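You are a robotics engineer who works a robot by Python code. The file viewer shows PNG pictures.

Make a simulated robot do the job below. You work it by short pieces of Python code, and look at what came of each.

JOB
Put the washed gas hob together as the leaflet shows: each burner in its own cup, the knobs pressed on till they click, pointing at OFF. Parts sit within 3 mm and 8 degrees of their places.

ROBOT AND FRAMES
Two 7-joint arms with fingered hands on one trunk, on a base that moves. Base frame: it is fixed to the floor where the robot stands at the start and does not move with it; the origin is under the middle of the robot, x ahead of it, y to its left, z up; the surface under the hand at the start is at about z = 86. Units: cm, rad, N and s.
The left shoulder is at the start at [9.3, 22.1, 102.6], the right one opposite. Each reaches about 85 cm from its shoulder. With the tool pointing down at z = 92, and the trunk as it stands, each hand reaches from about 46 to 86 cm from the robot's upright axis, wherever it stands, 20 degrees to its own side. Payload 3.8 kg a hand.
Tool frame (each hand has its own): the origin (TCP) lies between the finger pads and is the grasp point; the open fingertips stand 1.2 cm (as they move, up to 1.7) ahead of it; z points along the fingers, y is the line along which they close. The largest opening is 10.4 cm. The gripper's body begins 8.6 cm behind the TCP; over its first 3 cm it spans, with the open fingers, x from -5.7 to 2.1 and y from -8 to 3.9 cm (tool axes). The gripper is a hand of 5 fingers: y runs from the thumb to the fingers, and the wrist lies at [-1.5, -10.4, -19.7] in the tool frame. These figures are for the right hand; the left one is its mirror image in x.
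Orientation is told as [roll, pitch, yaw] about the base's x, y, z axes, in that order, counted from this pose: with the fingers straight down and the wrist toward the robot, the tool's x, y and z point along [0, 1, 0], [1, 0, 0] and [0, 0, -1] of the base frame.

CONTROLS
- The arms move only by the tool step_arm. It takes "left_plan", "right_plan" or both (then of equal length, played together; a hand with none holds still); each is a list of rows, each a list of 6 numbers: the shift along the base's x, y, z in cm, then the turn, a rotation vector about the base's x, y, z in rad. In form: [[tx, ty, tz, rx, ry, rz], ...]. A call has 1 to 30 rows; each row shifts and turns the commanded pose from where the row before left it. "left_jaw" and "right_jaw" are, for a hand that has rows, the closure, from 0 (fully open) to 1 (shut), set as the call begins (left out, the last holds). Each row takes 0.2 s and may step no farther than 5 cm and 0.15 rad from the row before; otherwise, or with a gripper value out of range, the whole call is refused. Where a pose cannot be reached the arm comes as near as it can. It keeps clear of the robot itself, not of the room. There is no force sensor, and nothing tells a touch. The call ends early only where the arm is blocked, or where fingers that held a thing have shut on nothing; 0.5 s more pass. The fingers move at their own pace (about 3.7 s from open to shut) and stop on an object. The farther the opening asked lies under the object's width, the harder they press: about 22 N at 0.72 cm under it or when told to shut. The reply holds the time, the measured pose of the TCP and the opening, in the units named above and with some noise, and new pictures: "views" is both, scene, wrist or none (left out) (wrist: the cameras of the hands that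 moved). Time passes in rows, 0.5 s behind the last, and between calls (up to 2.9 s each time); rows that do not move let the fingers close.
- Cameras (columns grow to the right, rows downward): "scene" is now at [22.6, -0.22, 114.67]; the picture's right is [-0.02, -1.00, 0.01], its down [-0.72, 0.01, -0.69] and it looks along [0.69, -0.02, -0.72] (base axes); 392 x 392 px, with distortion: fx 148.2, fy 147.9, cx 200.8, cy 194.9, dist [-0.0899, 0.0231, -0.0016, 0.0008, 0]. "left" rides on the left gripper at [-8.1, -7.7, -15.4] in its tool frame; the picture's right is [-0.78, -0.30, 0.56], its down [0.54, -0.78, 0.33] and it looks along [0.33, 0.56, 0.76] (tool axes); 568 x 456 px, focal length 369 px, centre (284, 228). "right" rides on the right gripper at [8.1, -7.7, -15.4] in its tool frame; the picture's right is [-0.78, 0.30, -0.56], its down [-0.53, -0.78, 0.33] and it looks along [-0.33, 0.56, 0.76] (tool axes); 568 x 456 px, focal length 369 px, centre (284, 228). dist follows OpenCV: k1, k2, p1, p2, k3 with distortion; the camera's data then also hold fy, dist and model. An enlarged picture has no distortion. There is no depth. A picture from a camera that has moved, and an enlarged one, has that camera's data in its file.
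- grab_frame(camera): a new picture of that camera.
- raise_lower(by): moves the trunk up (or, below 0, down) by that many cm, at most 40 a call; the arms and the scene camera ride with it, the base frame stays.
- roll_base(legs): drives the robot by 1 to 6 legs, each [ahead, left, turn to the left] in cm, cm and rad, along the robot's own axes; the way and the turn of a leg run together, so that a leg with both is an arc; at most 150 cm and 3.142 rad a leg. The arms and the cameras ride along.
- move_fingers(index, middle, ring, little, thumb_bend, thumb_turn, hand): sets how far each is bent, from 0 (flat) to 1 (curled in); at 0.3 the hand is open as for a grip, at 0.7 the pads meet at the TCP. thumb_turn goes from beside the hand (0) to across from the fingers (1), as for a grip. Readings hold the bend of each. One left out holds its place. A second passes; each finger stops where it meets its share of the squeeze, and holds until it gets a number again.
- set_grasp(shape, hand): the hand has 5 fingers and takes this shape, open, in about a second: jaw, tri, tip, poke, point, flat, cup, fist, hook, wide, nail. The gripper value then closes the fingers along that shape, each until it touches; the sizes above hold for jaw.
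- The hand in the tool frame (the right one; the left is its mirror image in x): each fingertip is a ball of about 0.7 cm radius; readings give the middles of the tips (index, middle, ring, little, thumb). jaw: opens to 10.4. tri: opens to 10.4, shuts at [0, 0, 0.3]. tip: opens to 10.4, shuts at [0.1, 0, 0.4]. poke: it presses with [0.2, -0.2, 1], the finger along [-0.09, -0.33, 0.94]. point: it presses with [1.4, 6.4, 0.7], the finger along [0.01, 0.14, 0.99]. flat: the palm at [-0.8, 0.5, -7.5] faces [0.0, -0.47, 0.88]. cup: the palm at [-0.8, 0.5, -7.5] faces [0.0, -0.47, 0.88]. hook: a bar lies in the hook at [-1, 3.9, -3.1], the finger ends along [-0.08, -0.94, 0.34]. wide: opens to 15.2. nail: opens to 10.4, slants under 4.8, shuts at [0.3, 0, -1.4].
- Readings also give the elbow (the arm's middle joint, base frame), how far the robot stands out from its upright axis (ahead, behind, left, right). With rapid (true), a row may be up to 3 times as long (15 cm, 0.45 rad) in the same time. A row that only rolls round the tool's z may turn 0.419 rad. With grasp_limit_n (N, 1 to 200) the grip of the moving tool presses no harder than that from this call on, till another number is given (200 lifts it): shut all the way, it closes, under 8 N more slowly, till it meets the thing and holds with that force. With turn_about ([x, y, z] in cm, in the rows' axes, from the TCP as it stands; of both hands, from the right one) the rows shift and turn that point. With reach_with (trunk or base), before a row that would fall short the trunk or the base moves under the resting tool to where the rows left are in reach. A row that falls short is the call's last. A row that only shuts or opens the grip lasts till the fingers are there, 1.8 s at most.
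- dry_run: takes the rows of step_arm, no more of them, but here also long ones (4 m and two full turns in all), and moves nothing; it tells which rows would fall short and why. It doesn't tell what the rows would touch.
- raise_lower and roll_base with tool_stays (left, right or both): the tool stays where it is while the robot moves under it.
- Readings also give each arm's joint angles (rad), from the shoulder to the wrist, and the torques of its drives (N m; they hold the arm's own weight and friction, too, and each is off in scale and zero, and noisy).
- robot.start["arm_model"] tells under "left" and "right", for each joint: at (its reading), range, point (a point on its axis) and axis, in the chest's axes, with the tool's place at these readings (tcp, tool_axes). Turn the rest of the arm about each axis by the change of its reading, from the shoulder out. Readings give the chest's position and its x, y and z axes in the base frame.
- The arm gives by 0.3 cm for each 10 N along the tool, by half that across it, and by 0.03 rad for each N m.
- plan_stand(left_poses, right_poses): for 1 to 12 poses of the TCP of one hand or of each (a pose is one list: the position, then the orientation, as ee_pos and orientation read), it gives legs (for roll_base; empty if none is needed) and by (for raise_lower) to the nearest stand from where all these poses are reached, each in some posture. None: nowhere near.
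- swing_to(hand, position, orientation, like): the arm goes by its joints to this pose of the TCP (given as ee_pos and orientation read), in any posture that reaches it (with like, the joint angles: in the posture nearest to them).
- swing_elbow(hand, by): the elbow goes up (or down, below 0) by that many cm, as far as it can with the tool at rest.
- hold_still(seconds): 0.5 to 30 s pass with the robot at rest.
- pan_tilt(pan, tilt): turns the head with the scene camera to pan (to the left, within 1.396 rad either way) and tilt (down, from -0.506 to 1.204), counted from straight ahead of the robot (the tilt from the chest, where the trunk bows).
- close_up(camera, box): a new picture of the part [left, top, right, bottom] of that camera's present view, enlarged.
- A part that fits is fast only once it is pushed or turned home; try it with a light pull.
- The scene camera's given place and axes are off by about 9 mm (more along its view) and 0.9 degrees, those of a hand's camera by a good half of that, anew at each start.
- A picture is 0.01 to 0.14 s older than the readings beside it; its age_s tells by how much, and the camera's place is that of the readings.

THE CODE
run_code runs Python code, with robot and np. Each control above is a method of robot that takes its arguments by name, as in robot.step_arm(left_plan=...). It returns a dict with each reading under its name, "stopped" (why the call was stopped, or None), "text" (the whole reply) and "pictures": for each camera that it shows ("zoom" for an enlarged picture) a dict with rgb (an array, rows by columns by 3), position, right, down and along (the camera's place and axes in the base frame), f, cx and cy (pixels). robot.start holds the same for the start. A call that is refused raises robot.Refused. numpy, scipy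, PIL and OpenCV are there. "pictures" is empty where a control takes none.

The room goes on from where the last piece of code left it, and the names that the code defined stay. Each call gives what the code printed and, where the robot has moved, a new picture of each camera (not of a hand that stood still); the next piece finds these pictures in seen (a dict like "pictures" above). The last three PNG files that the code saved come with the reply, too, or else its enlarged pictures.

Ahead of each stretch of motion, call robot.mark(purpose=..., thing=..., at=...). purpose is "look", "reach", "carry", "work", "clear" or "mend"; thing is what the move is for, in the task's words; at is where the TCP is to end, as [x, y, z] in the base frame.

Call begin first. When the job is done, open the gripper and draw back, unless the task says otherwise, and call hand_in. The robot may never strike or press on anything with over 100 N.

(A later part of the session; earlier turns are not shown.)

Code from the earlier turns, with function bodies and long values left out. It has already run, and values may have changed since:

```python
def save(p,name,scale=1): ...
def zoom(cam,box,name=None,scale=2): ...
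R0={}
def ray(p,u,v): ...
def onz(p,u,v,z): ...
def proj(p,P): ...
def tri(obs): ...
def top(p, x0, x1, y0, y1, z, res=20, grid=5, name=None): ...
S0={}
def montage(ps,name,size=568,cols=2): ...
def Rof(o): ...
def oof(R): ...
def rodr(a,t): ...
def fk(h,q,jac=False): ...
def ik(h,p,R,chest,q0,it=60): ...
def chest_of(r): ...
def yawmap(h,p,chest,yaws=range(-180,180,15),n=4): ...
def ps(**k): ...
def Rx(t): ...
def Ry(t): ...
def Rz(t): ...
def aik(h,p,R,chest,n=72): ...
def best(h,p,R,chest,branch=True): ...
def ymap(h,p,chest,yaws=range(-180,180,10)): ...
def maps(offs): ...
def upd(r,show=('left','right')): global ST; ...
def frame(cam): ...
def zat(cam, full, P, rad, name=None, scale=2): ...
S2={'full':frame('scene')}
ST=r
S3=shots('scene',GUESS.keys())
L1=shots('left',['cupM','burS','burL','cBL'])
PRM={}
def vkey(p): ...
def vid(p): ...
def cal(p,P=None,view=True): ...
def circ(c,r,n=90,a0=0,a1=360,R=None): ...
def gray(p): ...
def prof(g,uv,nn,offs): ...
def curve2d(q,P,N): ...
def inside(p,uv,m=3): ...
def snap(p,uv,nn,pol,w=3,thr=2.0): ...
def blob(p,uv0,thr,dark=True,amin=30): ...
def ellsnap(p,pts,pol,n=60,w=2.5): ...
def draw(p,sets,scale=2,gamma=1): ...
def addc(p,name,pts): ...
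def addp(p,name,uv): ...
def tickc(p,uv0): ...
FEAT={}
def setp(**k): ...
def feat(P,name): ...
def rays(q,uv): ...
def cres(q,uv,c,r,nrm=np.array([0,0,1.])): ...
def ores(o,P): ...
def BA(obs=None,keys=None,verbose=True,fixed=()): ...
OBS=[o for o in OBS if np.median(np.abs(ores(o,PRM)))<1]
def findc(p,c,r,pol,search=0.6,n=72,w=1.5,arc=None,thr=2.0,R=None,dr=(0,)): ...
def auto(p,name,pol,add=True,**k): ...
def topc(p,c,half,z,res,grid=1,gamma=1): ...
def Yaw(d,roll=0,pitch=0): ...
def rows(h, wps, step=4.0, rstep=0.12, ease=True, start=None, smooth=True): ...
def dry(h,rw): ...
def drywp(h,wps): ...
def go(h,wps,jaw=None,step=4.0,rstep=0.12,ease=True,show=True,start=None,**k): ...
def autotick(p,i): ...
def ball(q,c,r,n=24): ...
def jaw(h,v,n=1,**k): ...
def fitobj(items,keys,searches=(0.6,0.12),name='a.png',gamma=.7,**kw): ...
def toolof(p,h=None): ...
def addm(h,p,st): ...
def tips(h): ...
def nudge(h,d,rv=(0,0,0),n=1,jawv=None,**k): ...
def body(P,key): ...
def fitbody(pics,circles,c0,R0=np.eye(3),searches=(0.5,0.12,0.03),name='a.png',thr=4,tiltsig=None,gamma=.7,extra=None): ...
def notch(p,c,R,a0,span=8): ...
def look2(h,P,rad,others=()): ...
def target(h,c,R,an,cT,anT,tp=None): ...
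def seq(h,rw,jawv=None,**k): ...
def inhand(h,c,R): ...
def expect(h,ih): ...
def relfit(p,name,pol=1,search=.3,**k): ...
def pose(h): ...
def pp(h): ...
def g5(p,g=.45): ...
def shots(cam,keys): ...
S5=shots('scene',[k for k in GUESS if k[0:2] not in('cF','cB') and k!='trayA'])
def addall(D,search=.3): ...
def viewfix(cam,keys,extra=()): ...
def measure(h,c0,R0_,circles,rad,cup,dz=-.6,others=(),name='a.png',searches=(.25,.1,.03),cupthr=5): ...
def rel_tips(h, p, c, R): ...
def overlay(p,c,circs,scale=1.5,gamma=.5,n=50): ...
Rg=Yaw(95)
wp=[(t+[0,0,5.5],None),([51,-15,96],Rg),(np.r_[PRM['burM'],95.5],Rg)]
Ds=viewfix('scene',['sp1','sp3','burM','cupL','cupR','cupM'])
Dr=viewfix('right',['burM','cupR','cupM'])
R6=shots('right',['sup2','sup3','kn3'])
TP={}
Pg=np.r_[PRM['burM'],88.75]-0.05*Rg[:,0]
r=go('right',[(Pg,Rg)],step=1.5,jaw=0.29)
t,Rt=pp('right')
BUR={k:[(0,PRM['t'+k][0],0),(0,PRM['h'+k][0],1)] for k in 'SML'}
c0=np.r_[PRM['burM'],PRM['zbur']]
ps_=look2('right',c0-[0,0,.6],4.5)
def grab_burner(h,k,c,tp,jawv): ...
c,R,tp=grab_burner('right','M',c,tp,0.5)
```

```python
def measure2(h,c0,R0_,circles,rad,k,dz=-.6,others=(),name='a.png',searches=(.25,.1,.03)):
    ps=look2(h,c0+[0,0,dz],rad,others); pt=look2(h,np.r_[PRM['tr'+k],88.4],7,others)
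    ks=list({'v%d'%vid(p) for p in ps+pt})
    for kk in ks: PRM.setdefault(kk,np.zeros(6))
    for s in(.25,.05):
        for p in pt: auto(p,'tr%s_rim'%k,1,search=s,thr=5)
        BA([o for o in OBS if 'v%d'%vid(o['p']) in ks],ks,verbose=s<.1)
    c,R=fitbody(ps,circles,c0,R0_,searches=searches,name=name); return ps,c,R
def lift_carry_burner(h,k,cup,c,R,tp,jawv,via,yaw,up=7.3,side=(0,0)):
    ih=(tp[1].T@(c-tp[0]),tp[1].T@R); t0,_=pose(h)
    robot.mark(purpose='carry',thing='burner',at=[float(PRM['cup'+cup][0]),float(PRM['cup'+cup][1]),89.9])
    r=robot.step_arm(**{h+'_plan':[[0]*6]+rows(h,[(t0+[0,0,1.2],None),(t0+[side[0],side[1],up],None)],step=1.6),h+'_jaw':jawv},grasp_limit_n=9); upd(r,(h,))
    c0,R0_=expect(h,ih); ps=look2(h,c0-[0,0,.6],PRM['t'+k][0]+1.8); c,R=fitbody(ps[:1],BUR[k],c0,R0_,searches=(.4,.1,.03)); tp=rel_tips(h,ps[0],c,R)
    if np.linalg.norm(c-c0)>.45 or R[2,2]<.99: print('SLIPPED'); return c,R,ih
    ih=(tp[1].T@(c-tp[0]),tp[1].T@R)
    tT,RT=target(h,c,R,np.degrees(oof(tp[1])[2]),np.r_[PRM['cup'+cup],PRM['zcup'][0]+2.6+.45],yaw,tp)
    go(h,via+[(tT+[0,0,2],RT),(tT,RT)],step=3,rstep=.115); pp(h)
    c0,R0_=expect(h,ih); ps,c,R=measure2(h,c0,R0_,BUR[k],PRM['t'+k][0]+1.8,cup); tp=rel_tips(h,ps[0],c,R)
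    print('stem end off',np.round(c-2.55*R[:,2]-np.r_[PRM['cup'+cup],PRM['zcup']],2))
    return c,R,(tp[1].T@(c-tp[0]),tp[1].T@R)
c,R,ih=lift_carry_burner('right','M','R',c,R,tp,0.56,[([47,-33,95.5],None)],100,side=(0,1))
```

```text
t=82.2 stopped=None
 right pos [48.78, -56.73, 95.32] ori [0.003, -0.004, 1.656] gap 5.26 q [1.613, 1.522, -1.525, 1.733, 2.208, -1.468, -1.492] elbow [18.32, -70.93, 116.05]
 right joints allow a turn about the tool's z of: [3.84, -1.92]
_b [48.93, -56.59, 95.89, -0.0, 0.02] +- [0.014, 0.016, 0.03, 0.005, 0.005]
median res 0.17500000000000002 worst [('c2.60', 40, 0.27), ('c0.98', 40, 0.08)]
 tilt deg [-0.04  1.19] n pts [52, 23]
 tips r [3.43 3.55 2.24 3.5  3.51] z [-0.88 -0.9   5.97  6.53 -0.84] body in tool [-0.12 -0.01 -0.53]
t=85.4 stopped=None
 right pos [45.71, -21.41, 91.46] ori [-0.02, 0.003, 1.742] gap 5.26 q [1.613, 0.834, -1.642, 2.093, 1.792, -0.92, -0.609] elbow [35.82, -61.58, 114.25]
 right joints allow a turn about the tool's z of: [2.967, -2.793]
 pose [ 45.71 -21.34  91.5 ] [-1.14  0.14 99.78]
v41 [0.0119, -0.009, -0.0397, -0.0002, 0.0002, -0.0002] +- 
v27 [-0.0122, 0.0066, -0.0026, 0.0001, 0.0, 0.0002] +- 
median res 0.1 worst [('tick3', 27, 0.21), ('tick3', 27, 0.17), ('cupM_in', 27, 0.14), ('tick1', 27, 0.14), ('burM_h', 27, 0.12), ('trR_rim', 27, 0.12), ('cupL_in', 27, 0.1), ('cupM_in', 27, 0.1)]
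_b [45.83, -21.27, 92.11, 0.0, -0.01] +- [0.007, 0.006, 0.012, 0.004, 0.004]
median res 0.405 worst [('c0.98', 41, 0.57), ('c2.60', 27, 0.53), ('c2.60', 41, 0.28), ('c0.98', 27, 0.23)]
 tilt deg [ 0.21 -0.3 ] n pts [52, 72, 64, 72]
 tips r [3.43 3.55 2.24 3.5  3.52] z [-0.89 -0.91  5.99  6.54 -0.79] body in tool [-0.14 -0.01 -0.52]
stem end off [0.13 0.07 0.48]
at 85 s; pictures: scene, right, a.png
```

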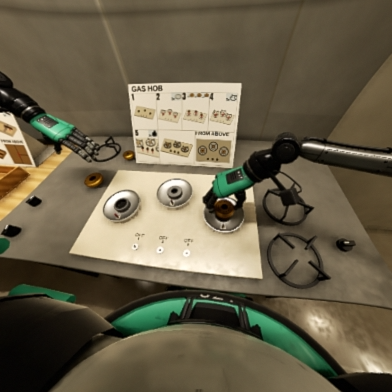

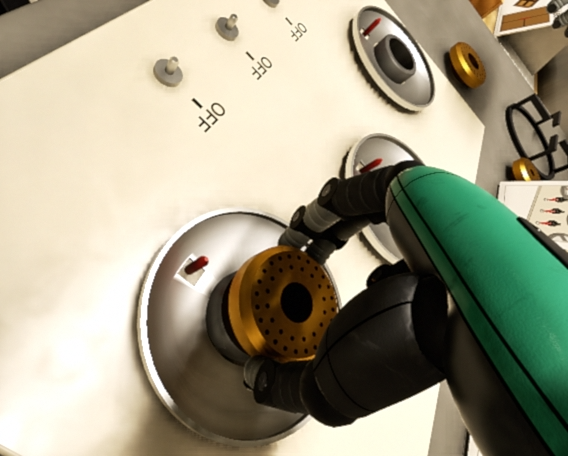

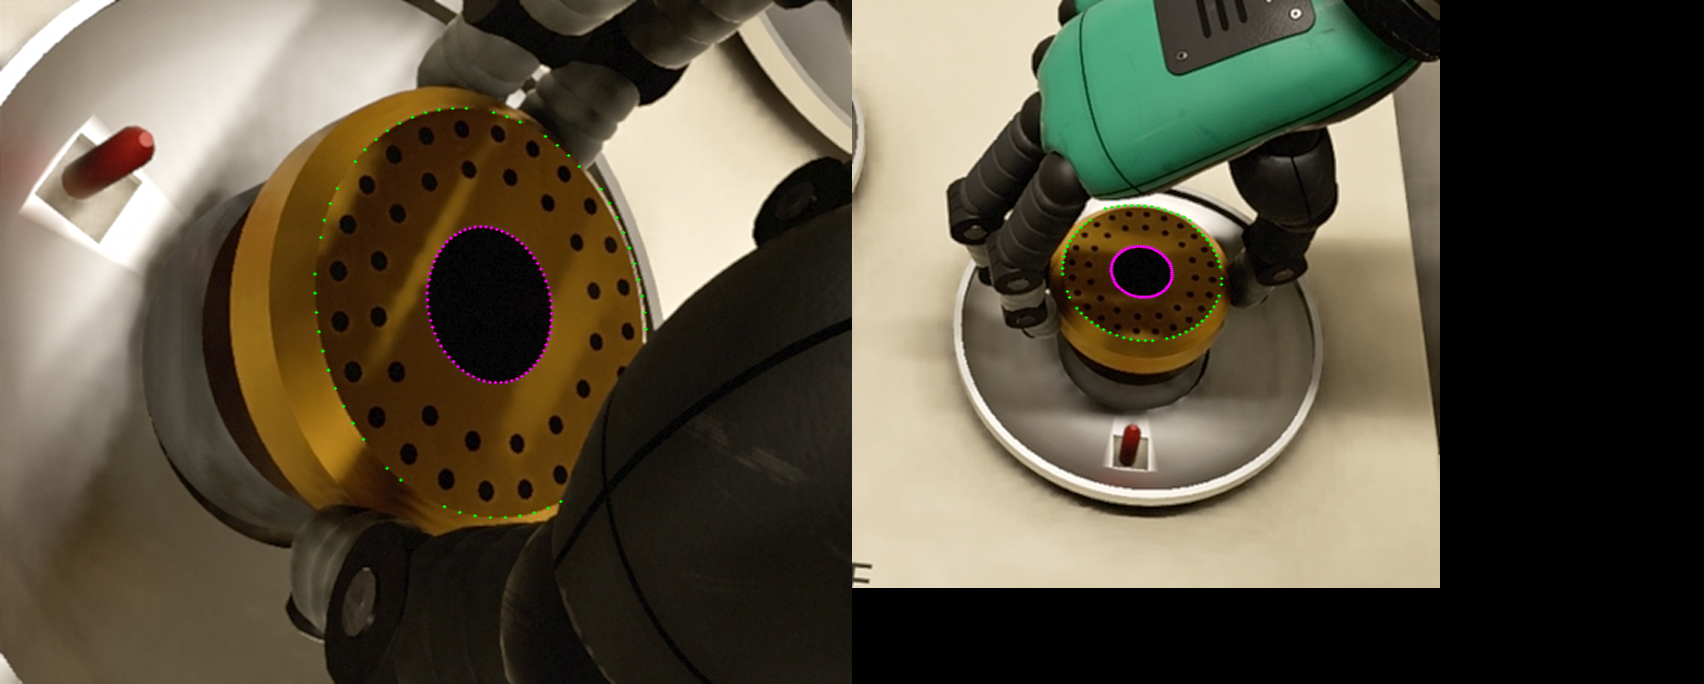

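```python
def seat_burner(h,k,cup,c,R,ih):
    e=c-2.55*R[:,2]-np.r_[PRM['cup'+cup],PRM['zcup']]
    seq(h,[[-e[0],-e[1],-.15],[0,0,-e[2]+.1],[0,0,-.35]])
    c0,R0_=expect(h,ih); ps,c,R=measure2(h,c0,R0_,BUR[k],PRM['t'+k][0]+1.8,cup); e=c-2.55*R[:,2]-np.r_[PRM['cup'+cup],PRM['zcup']]; print('stem end off',np.round(e,2),'slip',np.round(c-c0,2))
    if e[2]<-.15 and np.linalg.norm(e[:2])<.2:
        dz=PRM['zcup'][0]+1.4-c[2]-.08
        seq(h,[[-e[0]*.5,-e[1]*.5,dz*.5],[0,0,dz*.5]])
        c0,R0_=expect(h,ih); ps,c,R=measure2(h,c0,R0_,BUR[k],PRM['t'+k][0]+1.8,cup); print('seat off',np.round(c-np.r_[PRM['cup'+cup],PRM['zcup']+1.4],2)); rel_tips(h,ps[0],c,R)
    return c,R
c,R=seat_burner('right','M','R',c,R,ih)
```

```text
t=86.3 stopped=None
 right pos [45.48, -21.48, 90.63] ori [-0.02, 0.003, 1.742] gap 5.26 q [1.597, 0.838, -1.651, 2.094, 1.777, -0.906, -0.614] elbow [35.72, -61.88, 114.25]
 right joints allow a turn about the tool's z of: [2.967, -2.793]
 pose [ 45.48 -21.39  90.63] [-1.15  0.15 99.82]
v42 [0.0659, 0.0528, -0.0841, -0.0008, 0.0012, -0.0003] +- 
v27 [-0.0078, 0.0107, -0.0048, 0.0001, -0.0, 0.0003] +- 
median res 0.11 worst [('tick3', 27, 0.21), ('tick3', 27, 0.2), ('cupM_in', 27, 0.14), ('tick1', 27, 0.12), ('trR_rim', 27, 0.12), ('burM_h', 27, 0.11), ('cupM_in', 27, 0.11), ('trR_rim', 42, 0.11)]
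_b [45.68, -21.34, 91.25, -0.0, 0.0] +- [0.007, 0.007, 0.013, 0.004, 0.004]
median res 0.505 worst [('c2.60', 27, 0.72), ('c0.98', 42, 0.55), ('c0.98', 27, 0.46), ('c2.60', 42, 0.19)]
 tilt deg [-0.01  0.06] n pts [53, 72, 58, 72]
stem end off [-0.03 -0.02 -0.38] slip [0.08 0.03 0.1 ]
t=87.0 stopped=None
 right pos [45.63, -21.46, 89.85] ori [-0.022, 0.001, 1.742] gap 5.26 q [1.58, 0.834, -1.658, 2.086, 1.761, -0.895, -0.625] elbow [35.59, -61.73, 113.53]
 right joints allow a turn about the tool's z of: [2.967, -2.793]
 pose [ 45.63 -21.41  89.82] [-1.25  0.13 99.81]
v43 [0.0351, 0.0052, -0.0596, 0.0, 0.0009, -0.0001] +- 
v27 [-0.0007, 0.0127, -0.008, 0.0002, -0.0001, 0.0003] +- 
median res 0.12 worst [('tick3', 27, 0.24), ('trR_rim', 27, 0.21), ('tick3', 27, 0.2), ('cupM_in', 27, 0.13), ('tick1', 27, 0.12), ('cupM_in', 27, 0.12), ('trR_rim', 27, 0.12), ('trR_rim', 43, 0.12)]
_b [45.75, -21.41, 90.47, -0.0, -0.0] +- [0.007, 0.007, 0.012, 0.004, 0.004]
median res 0.29500000000000004 worst [('c0.98', 43, 0.47), ('c2.60', 43, 0.34), ('c2.60', 27, 0.25), ('c0.98', 27, 0.15)]
 tilt deg [-0.26 -0.  ] n pts [52, 72, 53, 72]
seat off [ 0.03 -0.08 -0.01]
 tips r [3.46 3.59 2.22 3.48 3.48] z [-0.95 -0.96  5.92  6.48 -0.89] body in tool [-0.11 -0.04 -0.6 ]
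at 87 s; pictures: scene, right, a.png
```

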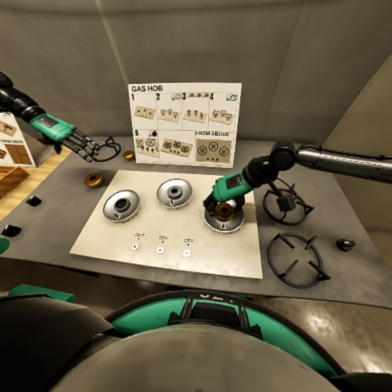

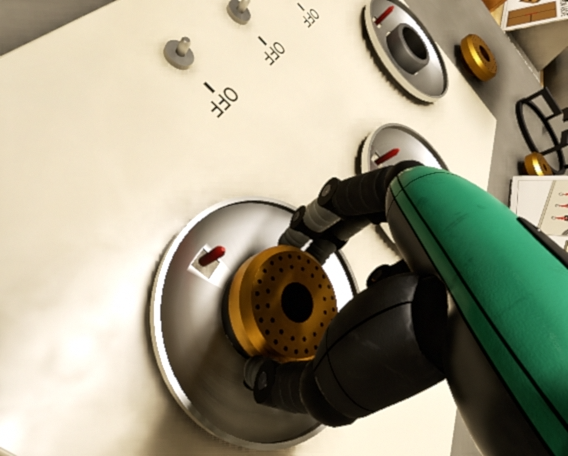

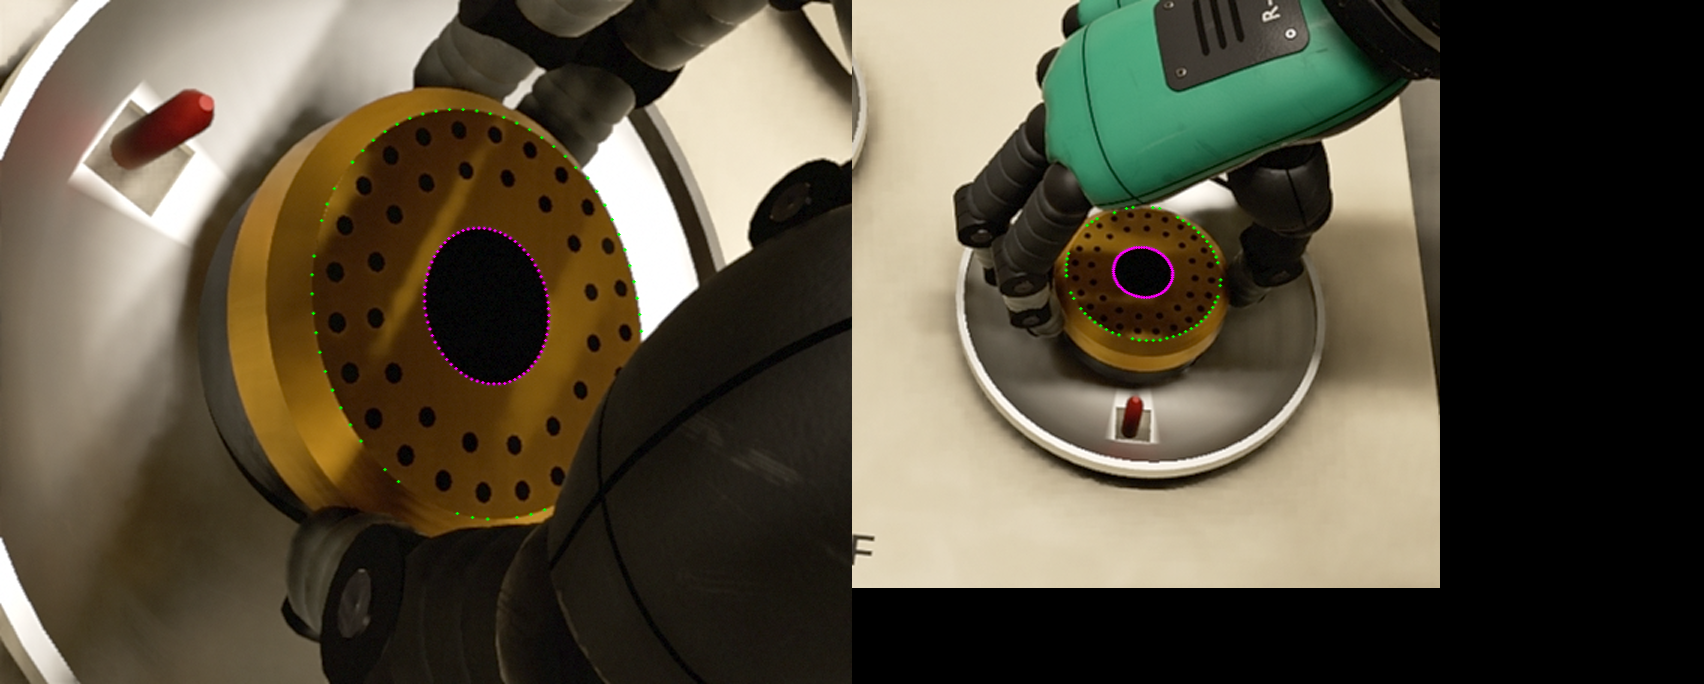

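```python
ims=[topc(p,[53,-42.3],9,z,28,gamma=.6) for z in(86.7,91) for p in(R0['sup'],S5['sup2'],R6['sup2'])]
montage(ims,'a.png',cols=3)
ims=[topc(p,c_,9,z,28,gamma=.6) for z in(86.7,91) for p,c_ in((R0['sup2'],[35,-42]),(R6['sup3'],[35,-42]),(S3['sup1'],[74,37]))]
montage(ims,'b.png',cols=3)
```

```text
at 87 s; pictures: a.png, b.png
```

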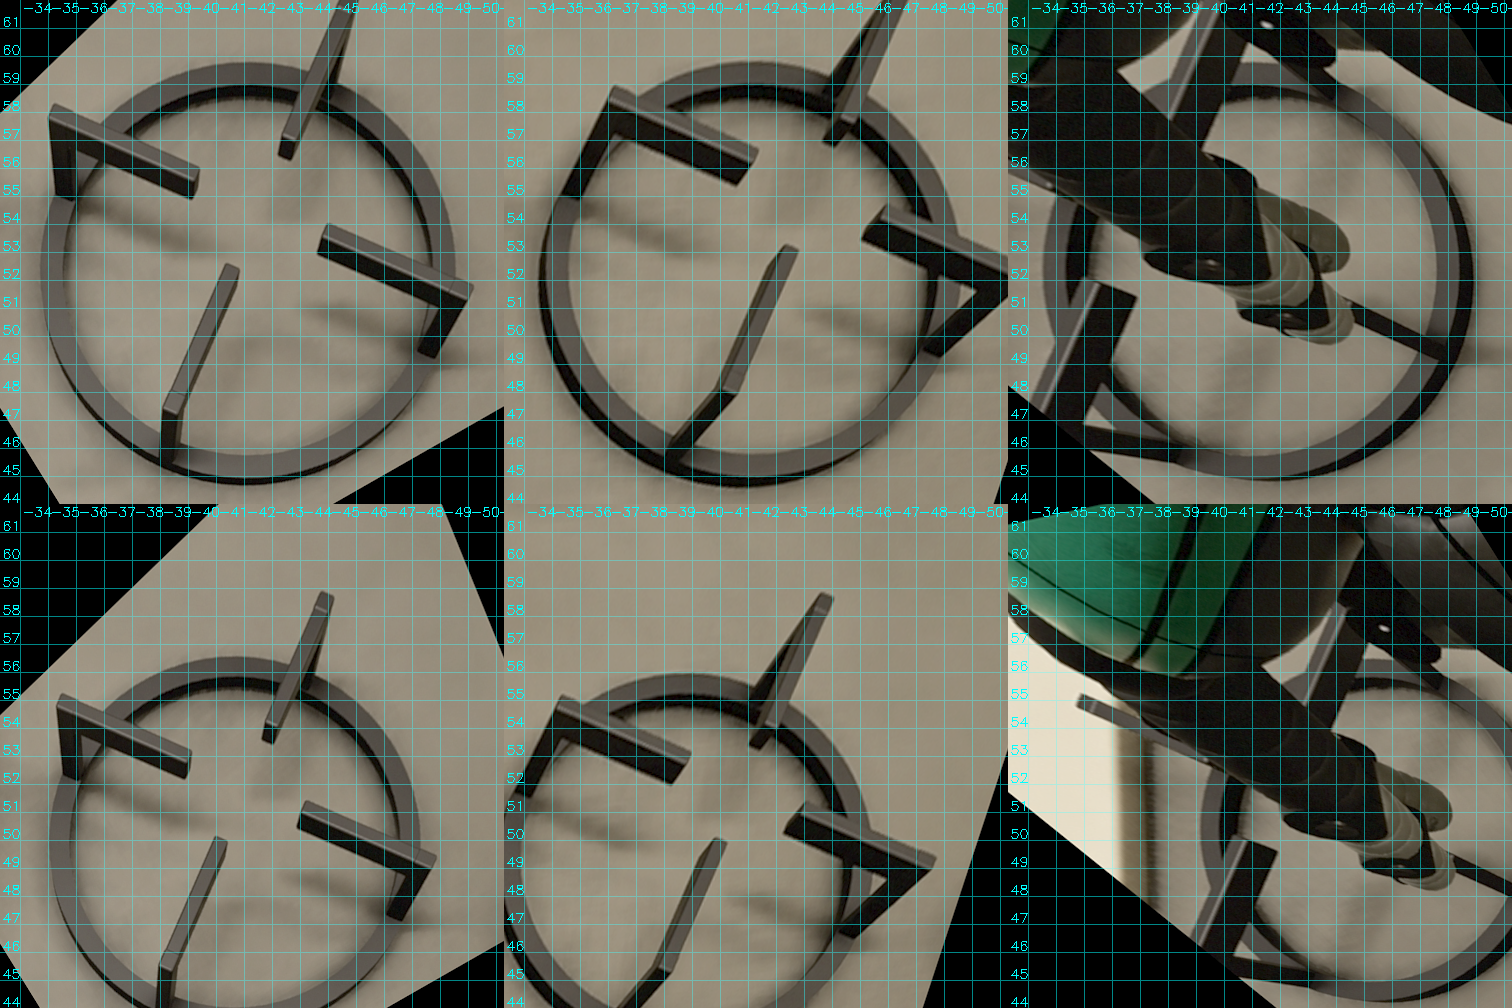

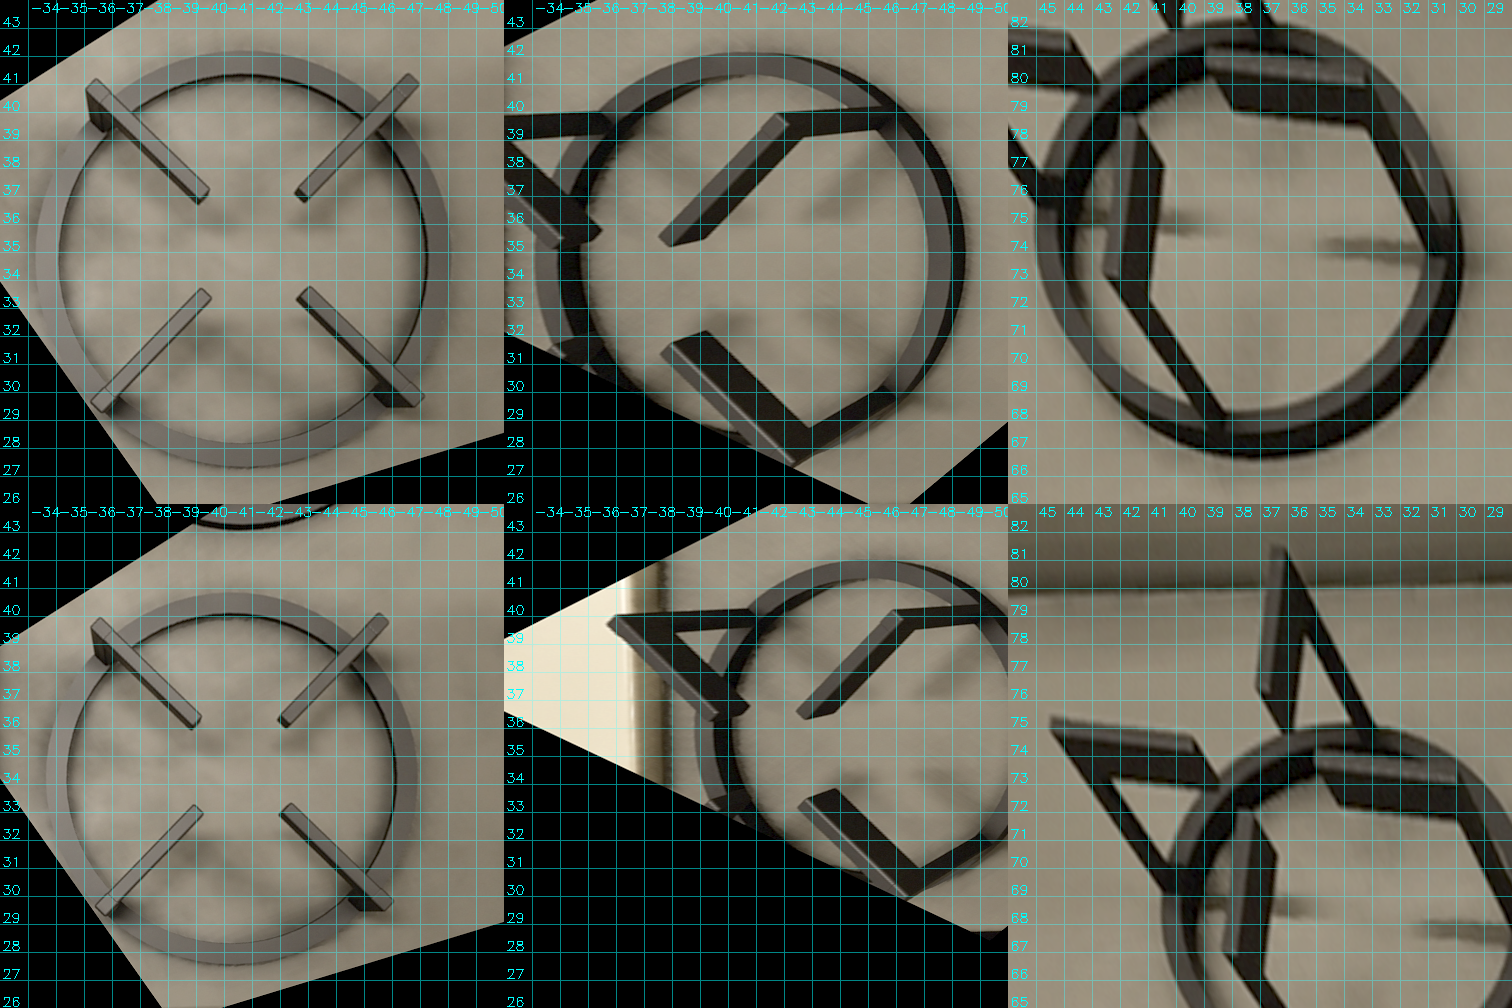

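```python
robot.mark(purpose='clear',thing='medium burner',at=[55.6,-43.5,97])
nudge('right',[0,0,0],n=3,jawv=0.32)
t,Rt=pose('right')
r=go('right',[(t+[0,0,5.5],None),([55.6,-43.5,97],Yaw(68))]); pp('right')
robot.mark(purpose='reach',thing='large burner',at=[55.0,31.0,88.1])
r=upd(robot.set_grasp(shape='tri',hand='left'),('left',)); print(r['left_fingertips'])
C0=chest_of(ST)
LOC=[('cupL','left',[44.8,12.6,90]),('cupM','left',[52.2,-4.2,90]),('burL','left',[55,31,88]),('burS','left',[71.6,23,88]),('burS+','left',[71.6,23,94]),('sup1','left',[71.4,37.8,90.5]),('cupM','left',[49.7,-1.7,92]),('cupL','right',[47.3,10.2,92]),('cupL','right',[47.3,15,92]),('cupM','right',[54.7,-6.6,92]),('sup2','right',[55.6,-43.5,90.5]),('sup3','right',[37.2,-39.1,90.5]),('sup3+','right',[37.2,-39.1,97])]
maps([[0,0,0]])
Rg=Yaw(-100); Pg=np.r_[PRM['burL'],89.05]
r=go('left',[(Pg,Rg)],step=2.5,jaw=0.17); t,Rt=pp('left'); print(Pg-t,r['left_fingertips'])
c0=np.r_[PRM['burL'],PRM['zbur']]
ps_=look2('left',c0-[0,0,.6],5); c,R=fitbody(ps_[:1],BUR['L'],c0,searches=(.3,.1,.03)); tp=rel_tips('left',ps_[0],c,R)
```

```text
t=88.8 stopped=None
 right pos [45.64, -21.69, 89.72] ori [-0.022, 0.003, 1.742] gap 7.09 q [1.578, 0.836, -1.66, 2.086, 1.759, -0.894, -0.627] elbow [35.67, -61.5, 113.68]
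 right joints allow a turn about the tool's z of: [2.967, -2.793]
 pose [ 45.71 -21.51  89.8 ] [-1.270e+00  9.000e-02  9.978e+01]
t=91.2 stopped=None
 right pos [55.43, -43.33, 97.06] ori [-0.001, -0.001, 1.193] gap 7.12 q [1.667, 1.325, -1.529, 1.922, 1.969, -1.065, -0.7] elbow [23.99, -69.86, 116.17]
 right joints allow a turn about the tool's z of: [3.491, -2.618]
 pose [ 55.47 -43.32  97.09] [-3.000e-02 -5.000e-02  6.831e+01]
t=92.1 stopped=None
 left pos [54.82, 30.42, 98.98] ori [-0.002, 0.004, -1.741] gap 9.67 q [1.361, 1.15, -0.909, 0.915, 1.869, -2.012, -1.848] elbow [28.22, 27.75, 113.51]
[[-0.87, 6.09, 0.15], [0.9, 6.04, 0.39], [2.48, -0.59, -4.89], [3.72, -0.96, -5.49], [-0.19, -5.98, 0.17]]
        [0, 0, 0]                                 
l cupL  222334555|543321100|.......01|110..0112
l cupM  344556676|554322111|111223332|100.01233
l burL  322111223|456778988|766555664|433222233
l burS  .........|....68999|999987665|544......
l burS+ .........|...478999|999887654|443......
l sup1  .........|........4|789999887|4........
l cupM  344455665|443221000|000011231|100011233
r cupL  .........|.........|...011111|110......
r cupL  .........|.........|.........|.........
r cupM  .........|..0011233|455667777|66554321.
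r sup2  22100.011|233333222|223344567|776554433
r sup3  333322110|.........|.........|011222333
r sup3+ 333222110|0........|.........|001122233
t=94.9 stopped=None
 left pos [54.97, 30.87, 89.31] ori [-0.002, 0.004, -1.741] gap 8.45 q [1.175, 1.108, -0.916, 0.843, 1.861, -1.854, -2.0] elbow [28.03, 27.23, 110.36]
 left joints allow a turn about the tool's z of: [1.047, -1.745]
 pose [54.95 30.85 89.24] [ -0.1    0.2  -99.79]
[ 0.10291362  0.12984261 -0.18877279] [[-0.93, 4.97, 0.4], [0.89, 4.98, 0.36], [2.48, -0.78, -5.55], [3.59, -0.82, -6.11], [0.04, -5.19, 0.15]]
_b [55.04, 30.89, 88.62, 0.0, -0.0] +- [0.01, 0.015, 0.028, 0.005, 0.005]
median res 0.115 worst [('c3.20', 44, 0.13), ('c1.39', 44, 0.1)]
 tilt deg [ 0.11 -0.21] n pts [48, 72]
 tips r [5.16 5.13 2.5  3.59 5.11] z [0.15 0.19 6.09 6.64 0.4 ] body in tool [ 0.1  -0.08  0.55]
at 95 s; pictures: scene, right, left, a.png
```

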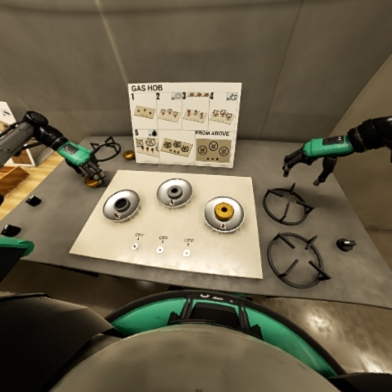

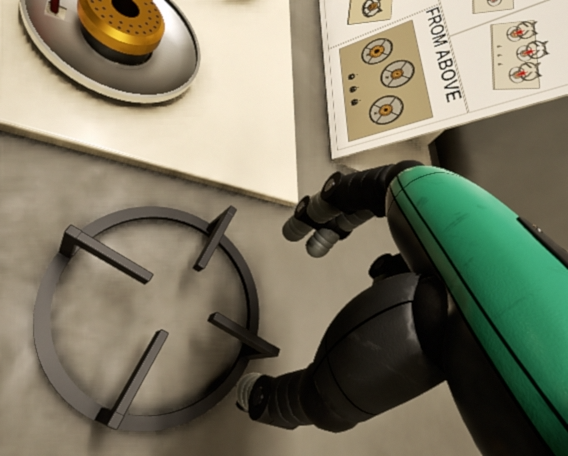

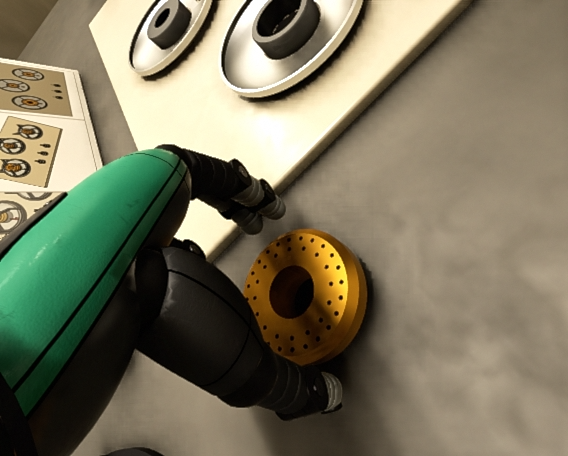

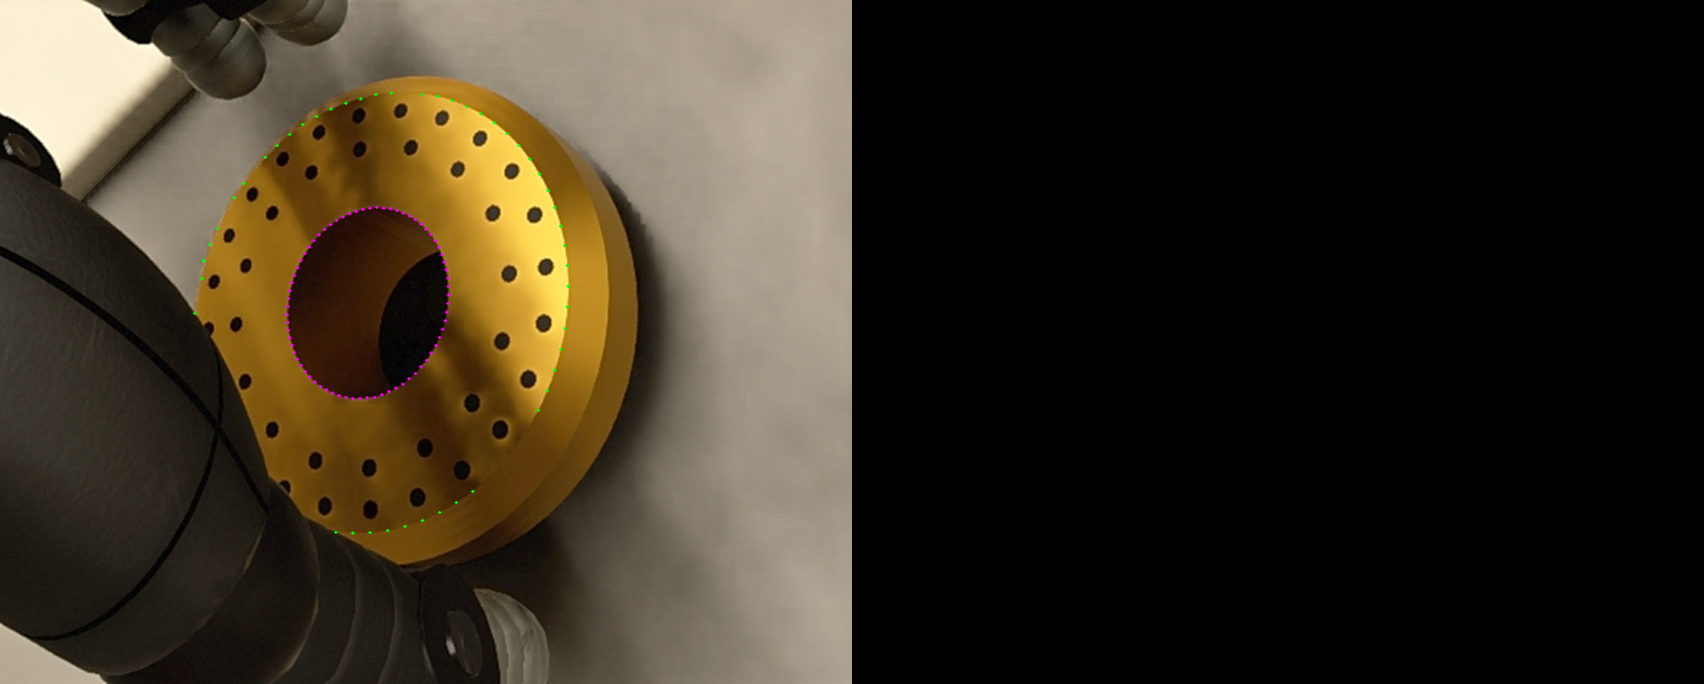

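```python
import inspect
def grab_burner(h,k,c,tp,jawv,lim=10):
    t,Rt=tp; d=Rt@(Rt.T@(c-t)-[0,-0.08,-0.66])
    seq(h,[d*.5,d*.5])
    seq(h,[[0]*3]*3,jawv=jawv,grasp_limit_n=lim)
    ps=look2(h,c-[0,0,.6],PRM['t'+k][0]+1.8); c,R=fitbody(ps[:1],BUR[k],c,searches=(.4,.1,.03)); tp=rel_tips(h,ps[0],c,R)
    return c,R,tp
def lift_carry_burner(h,k,cup,c,R,tp,via,yaw,up=7.3,side=(0,0)):
    ih=(tp[1].T@(c-tp[0]),tp[1].T@R); t0,_=pose(h)
    robot.mark(purpose='carry',thing='burner',at=[float(PRM['cup'+cup][0]),float(PRM['cup'+cup][1]),89.9])
    go(h,[(t0+[0,0,1.2],None),(t0+[side[0],side[1],up],None)],step=1.6)
    c0,R0_=expect(h,ih); ps=look2(h,c0-[0,0,.6],PRM['t'+k][0]+1.8); c,R=fitbody(ps[:1],BUR[k],c0,R0_,searches=(.4,.1,.03)); tp=rel_tips(h,ps[0],c,R)
    if np.linalg.norm(c-c0)>.45 or R[2,2]<.99: print('SLIPPED'); return c,R,ih
    ih=(tp[1].T@(c-tp[0]),tp[1].T@R)
    tT,RT=target(h,c,R,np.degrees(oof(tp[1])[2]),np.r_[PRM['cup'+cup],PRM['zcup'][0]+2.6+.45],yaw,tp)
    go(h,via+[(tT+[0,0,2],RT),(tT,RT)],step=3,rstep=.115); pp(h)
    c0,R0_=expect(h,ih); ps,c,R=measure2(h,c0,R0_,BUR[k],PRM['t'+k][0]+1.8,cup); tp=rel_tips(h,ps[0],c,R)
    print('stem end off',np.round(c-2.55*R[:,2]-np.r_[PRM['cup'+cup],PRM['zcup']],2))
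    return c,R,(tp[1].T@(c-tp[0]),tp[1].T@R)
c,R,tp=grab_burner('left','L',c,tp,0.44,12)
if np.linalg.norm(tp[1].T@(c-tp[0])-[0,0,-.6])<.4:
    c,R,ih=lift_carry_burner('left','L','L',c,R,tp,[],-100,up=5.3,side=(-.5,-1))
```

```text
t=95.7 stopped=None
 left pos [55.26, 31.0, 87.7] ori [-0.002, 0.002, -1.741] gap 8.45 q [1.168, 1.079, -0.92, 0.794, 1.845, -1.841, -2.032] elbow [28.83, 26.66, 109.95]
 left joints allow a turn about the tool's z of: [1.047, -1.571]
 pose [55.23 30.98 87.71] [ -0.11   0.1  -99.77]
t=97.3 stopped=None
 left pos [55.26, 30.98, 87.71] ori [-0.002, 0.004, -1.741] gap 6.56 q [1.166, 1.08, -0.92, 0.796, 1.845, -1.84, -2.032] elbow [28.83, 26.66, 109.95]
 left joints allow a turn about the tool's z of: [1.047, -1.571]
 pose [55.23 30.96 87.71] [ -0.1    0.19 -99.79]
_b [55.04, 30.89, 88.59, 0.0, -0.0] +- [0.01, 0.019, 0.029, 0.004, 0.004]
median res 0.1 worst [('c3.20', 45, 0.11), ('c1.39', 45, 0.09)]
 tilt deg [ 0.1  -0.16] n pts [41, 72]
 tips r [4.07 4.05 2.82 3.72 4.12] z [-1.27 -1.31  5.36  5.97 -1.2 ] body in tool [-0.15  0.07 -0.88]
t=98.7 stopped=None
 left pos [54.76, 30.06, 93.29] ori [-0.002, 0.004, -1.741] gap 6.56 q [1.222, 1.162, -0.918, 0.946, 1.901, -1.89, -1.906] elbow [27.7, 27.92, 111.39]
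 left joints allow a turn about the tool's z of: [1.047, -3.491]
_b [54.6, 30.03, 93.92, -0.0, -0.01] +- [0.014, 0.031, 0.045, 0.005, 0.005]
median res 0.105 worst [('c3.20', 46, 0.12), ('c1.39', 46, 0.09)]
 tilt deg [-0.09 -0.72] n pts [37, 18]
 tips r [4.03 4.05 2.86 4.   4.12] z [-1.2  -1.3   5.58  6.15 -1.17] body in tool [-0.16  0.07 -0.84]
t=100.9 stopped=None
 left pos [44.94, 12.54, 90.97] ori [-0.018, -0.002, -1.753] gap 6.56 q [0.888, 1.559, -0.922, 1.925, 2.162, -1.36, -1.499] elbow [17.36, 31.28, 115.79]
 left joints allow a turn about the tool's z of: [2.094, -1.222]
 pose [45.04 12.52 91.11] [  -0.98   -0.14 -100.39]
v25 [-0.0071, 0.0073, 0.0064, -0.0, 0.0, 0.0001] +- 
v47 [0.1713, 0.0082, -0.0507, 0.0002, 0.002, -0.0006] +- 
median res 0.11 worst [('tick1', 25, 0.27), ('trL_rim', 25, 0.16), ('tick3', 25, 0.15), ('cupM_in', 25, 0.14), ('trL_rim', 47, 0.14), ('cupL_in', 25, 0.13), ('burM_h', 25, 0.12), ('cupL_in', 25, 0.11)]
_b [44.84, 12.6, 92.01, -0.0, 0.01] +- [0.004, 0.004, 0.007, 0.002, 0.003]
median res 0.13 worst [('c3.20', 25, 0.19), ('c3.20', 47, 0.14), ('c1.39', 47, 0.12), ('c1.39', 25, 0.09)]
 tilt deg [-0.28  0.34] n pts [41, 72, 30, 44]
 tips r [4.03 4.06 2.84 3.99 4.11] z [-1.21 -1.31  5.58  6.15 -1.16] body in tool [-0.16  0.05 -0.85]
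stem end off [ 0.02 -0.05  0.39]
at 101 s; pictures: scene, left, a.png
```

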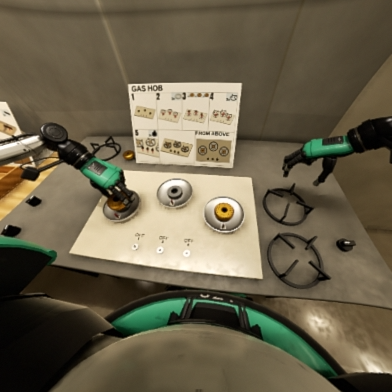

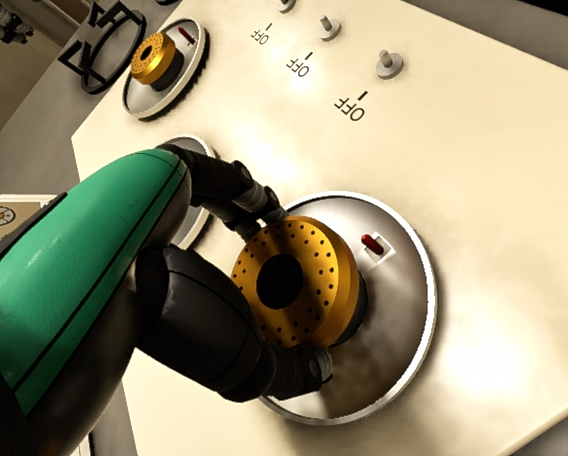

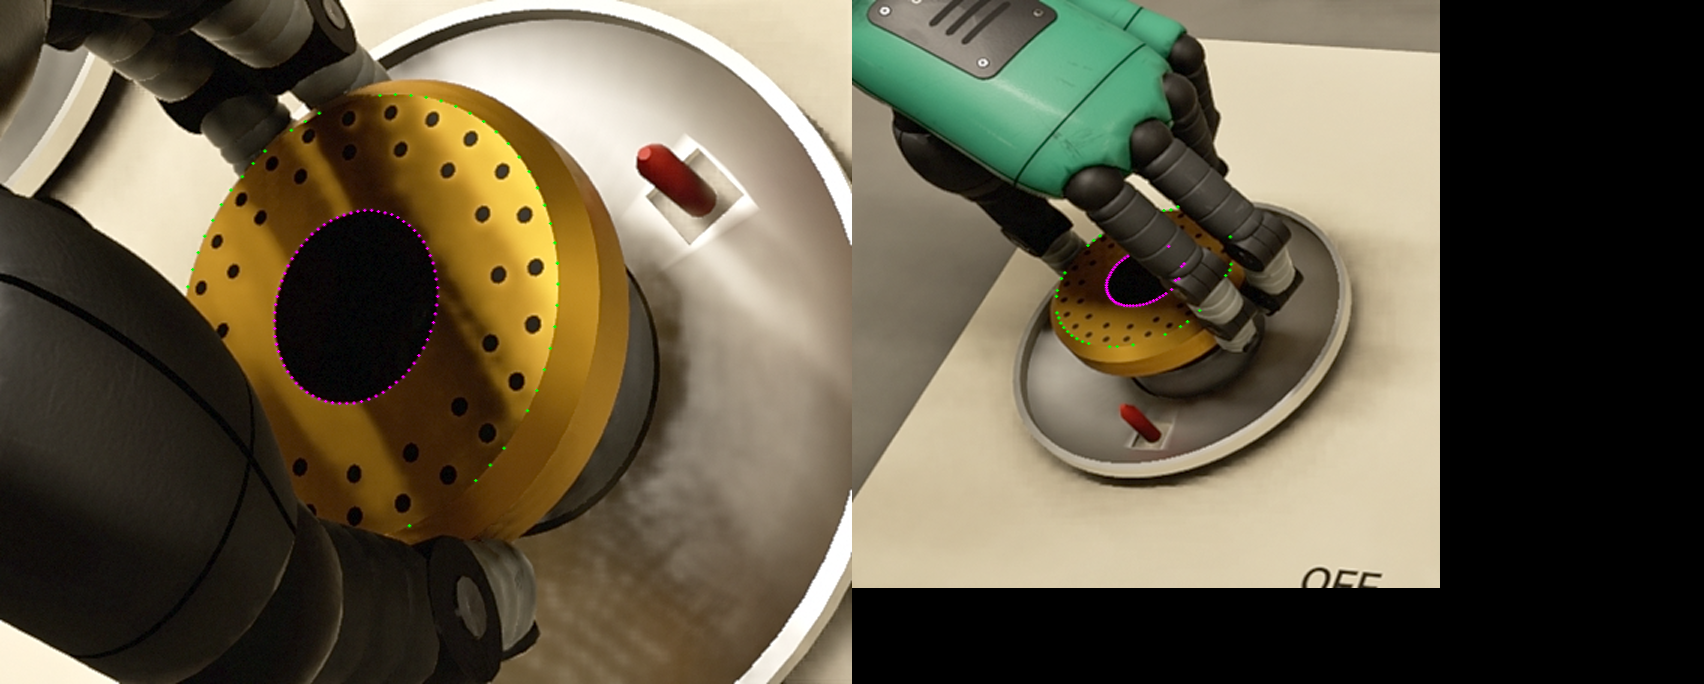

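```python
c,R=seat_burner('left','L','L',c,R,ih)
montage([topc(p,[73,25],13,86.1,20,grid=2,gamma=.7) for p in(L1['full'],S3['burS'],S2['cBL'])],'b.png',cols=3)
# leaflet corners
print('top left',tri([(cal(S0['full']),139.5,62.5),(cal(S3['full']),184.5,75),(cal(S5['full']),127.5,83.5)]))
print('top right',tri([(cal(S0['full']),269,61.5),(cal(S3['full']),294,77),(cal(S5['full']),242,83)]))
```

```text
t=101.8 stopped=None
 left pos [44.85, 12.7, 90.42] ori [-0.016, -0.002, -1.753] gap 6.56 q [0.876, 1.564, -0.93, 1.922, 2.162, -1.344, -1.517] elbow [17.03, 31.16, 115.73]
 left joints allow a turn about the tool's z of: [2.094, -1.222]
 pose [44.9  12.74 90.47] [  -0.85   -0.12 -100.4 ]
v48 [0.026, -0.0702, 0.0115, 0.0013, 0.0004, -0.0004] +- 
v49 [-0.0167, -0.0018, 0.0163, 0.0001, -0.0002, -0.0001] +- 
median res 0.11 worst [('trL_rim', 48, 0.11), ('trL_rim', 49, 0.11)]
_b [44.8, 12.66, 91.42, 0.01, 0.06] +- [0.004, 0.005, 0.007, 0.003, 0.003]
median res 0.16 worst [('c3.20', 49, 0.33), ('c3.20', 48, 0.19), ('c1.39', 48, 0.13), ('c1.39', 49, 0.12)]
 tilt deg [0.35 3.6 ] n pts [41, 72, 32, 43]
stem end off [-0.16  0.04 -0.2 ] slip [ 0.05 -0.05  0.1 ]
t=102.6 stopped=None
 left pos [45.05, 12.68, 89.48] ori [-0.017, -0.001, -1.752] gap 6.57 q [0.866, 1.548, -0.937, 1.913, 2.145, -1.33, -1.522] elbow [17.46, 31.39, 115.28]
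 left joints allow a turn about the tool's z of: [2.094, -1.047]
 pose [44.99 12.61 89.48] [  -0.94    0.   -100.41]
v50 [0.0051, 0.0846, -0.1694, -0.0007, -0.0004, -0.0002] +- 
v27 [-0.0041, 0.0211, -0.0053, 0.0003, -0.0001, 0.0002] +- 
median res 0.125 worst [('tick3', 27, 0.26), ('trL_rim', 27, 0.26), ('trR_rim', 27, 0.2), ('tick3', 27, 0.19), ('trL_rim', 50, 0.19), ('cupM_in', 27, 0.14), ('cupL_in', 27, 0.13), ('trR_rim', 27, 0.13)]
_b [44.77, 12.7, 90.48, 0.0, 0.0] +- [0.004, 0.005, 0.007, 0.003, 0.004]
median res 0.13 worst [('c3.20', 27, 0.39), ('c1.39', 27, 0.14), ('c1.39', 50, 0.12), ('c3.20', 50, 0.11)]
 tilt deg [0.11 0.02] n pts [37, 72, 37, 42]
seat off [-0.03  0.06  0.01]
 tips r [3.99 4.01 2.89 4.03 4.01] z [-1.23 -1.3   5.53  6.1  -1.21] body in tool [-0.19  0.04 -0.89]
top left (array([ 82.94857261,  17.9952978 , 112.67833754]), [0.06, 0.08, 0.03])
top right (array([ 83.76986591, -24.1847489 , 112.52072135]), [0.1, 0.14, 0.14])
at 103 s; pictures: scene, left, a.png, b.png
```

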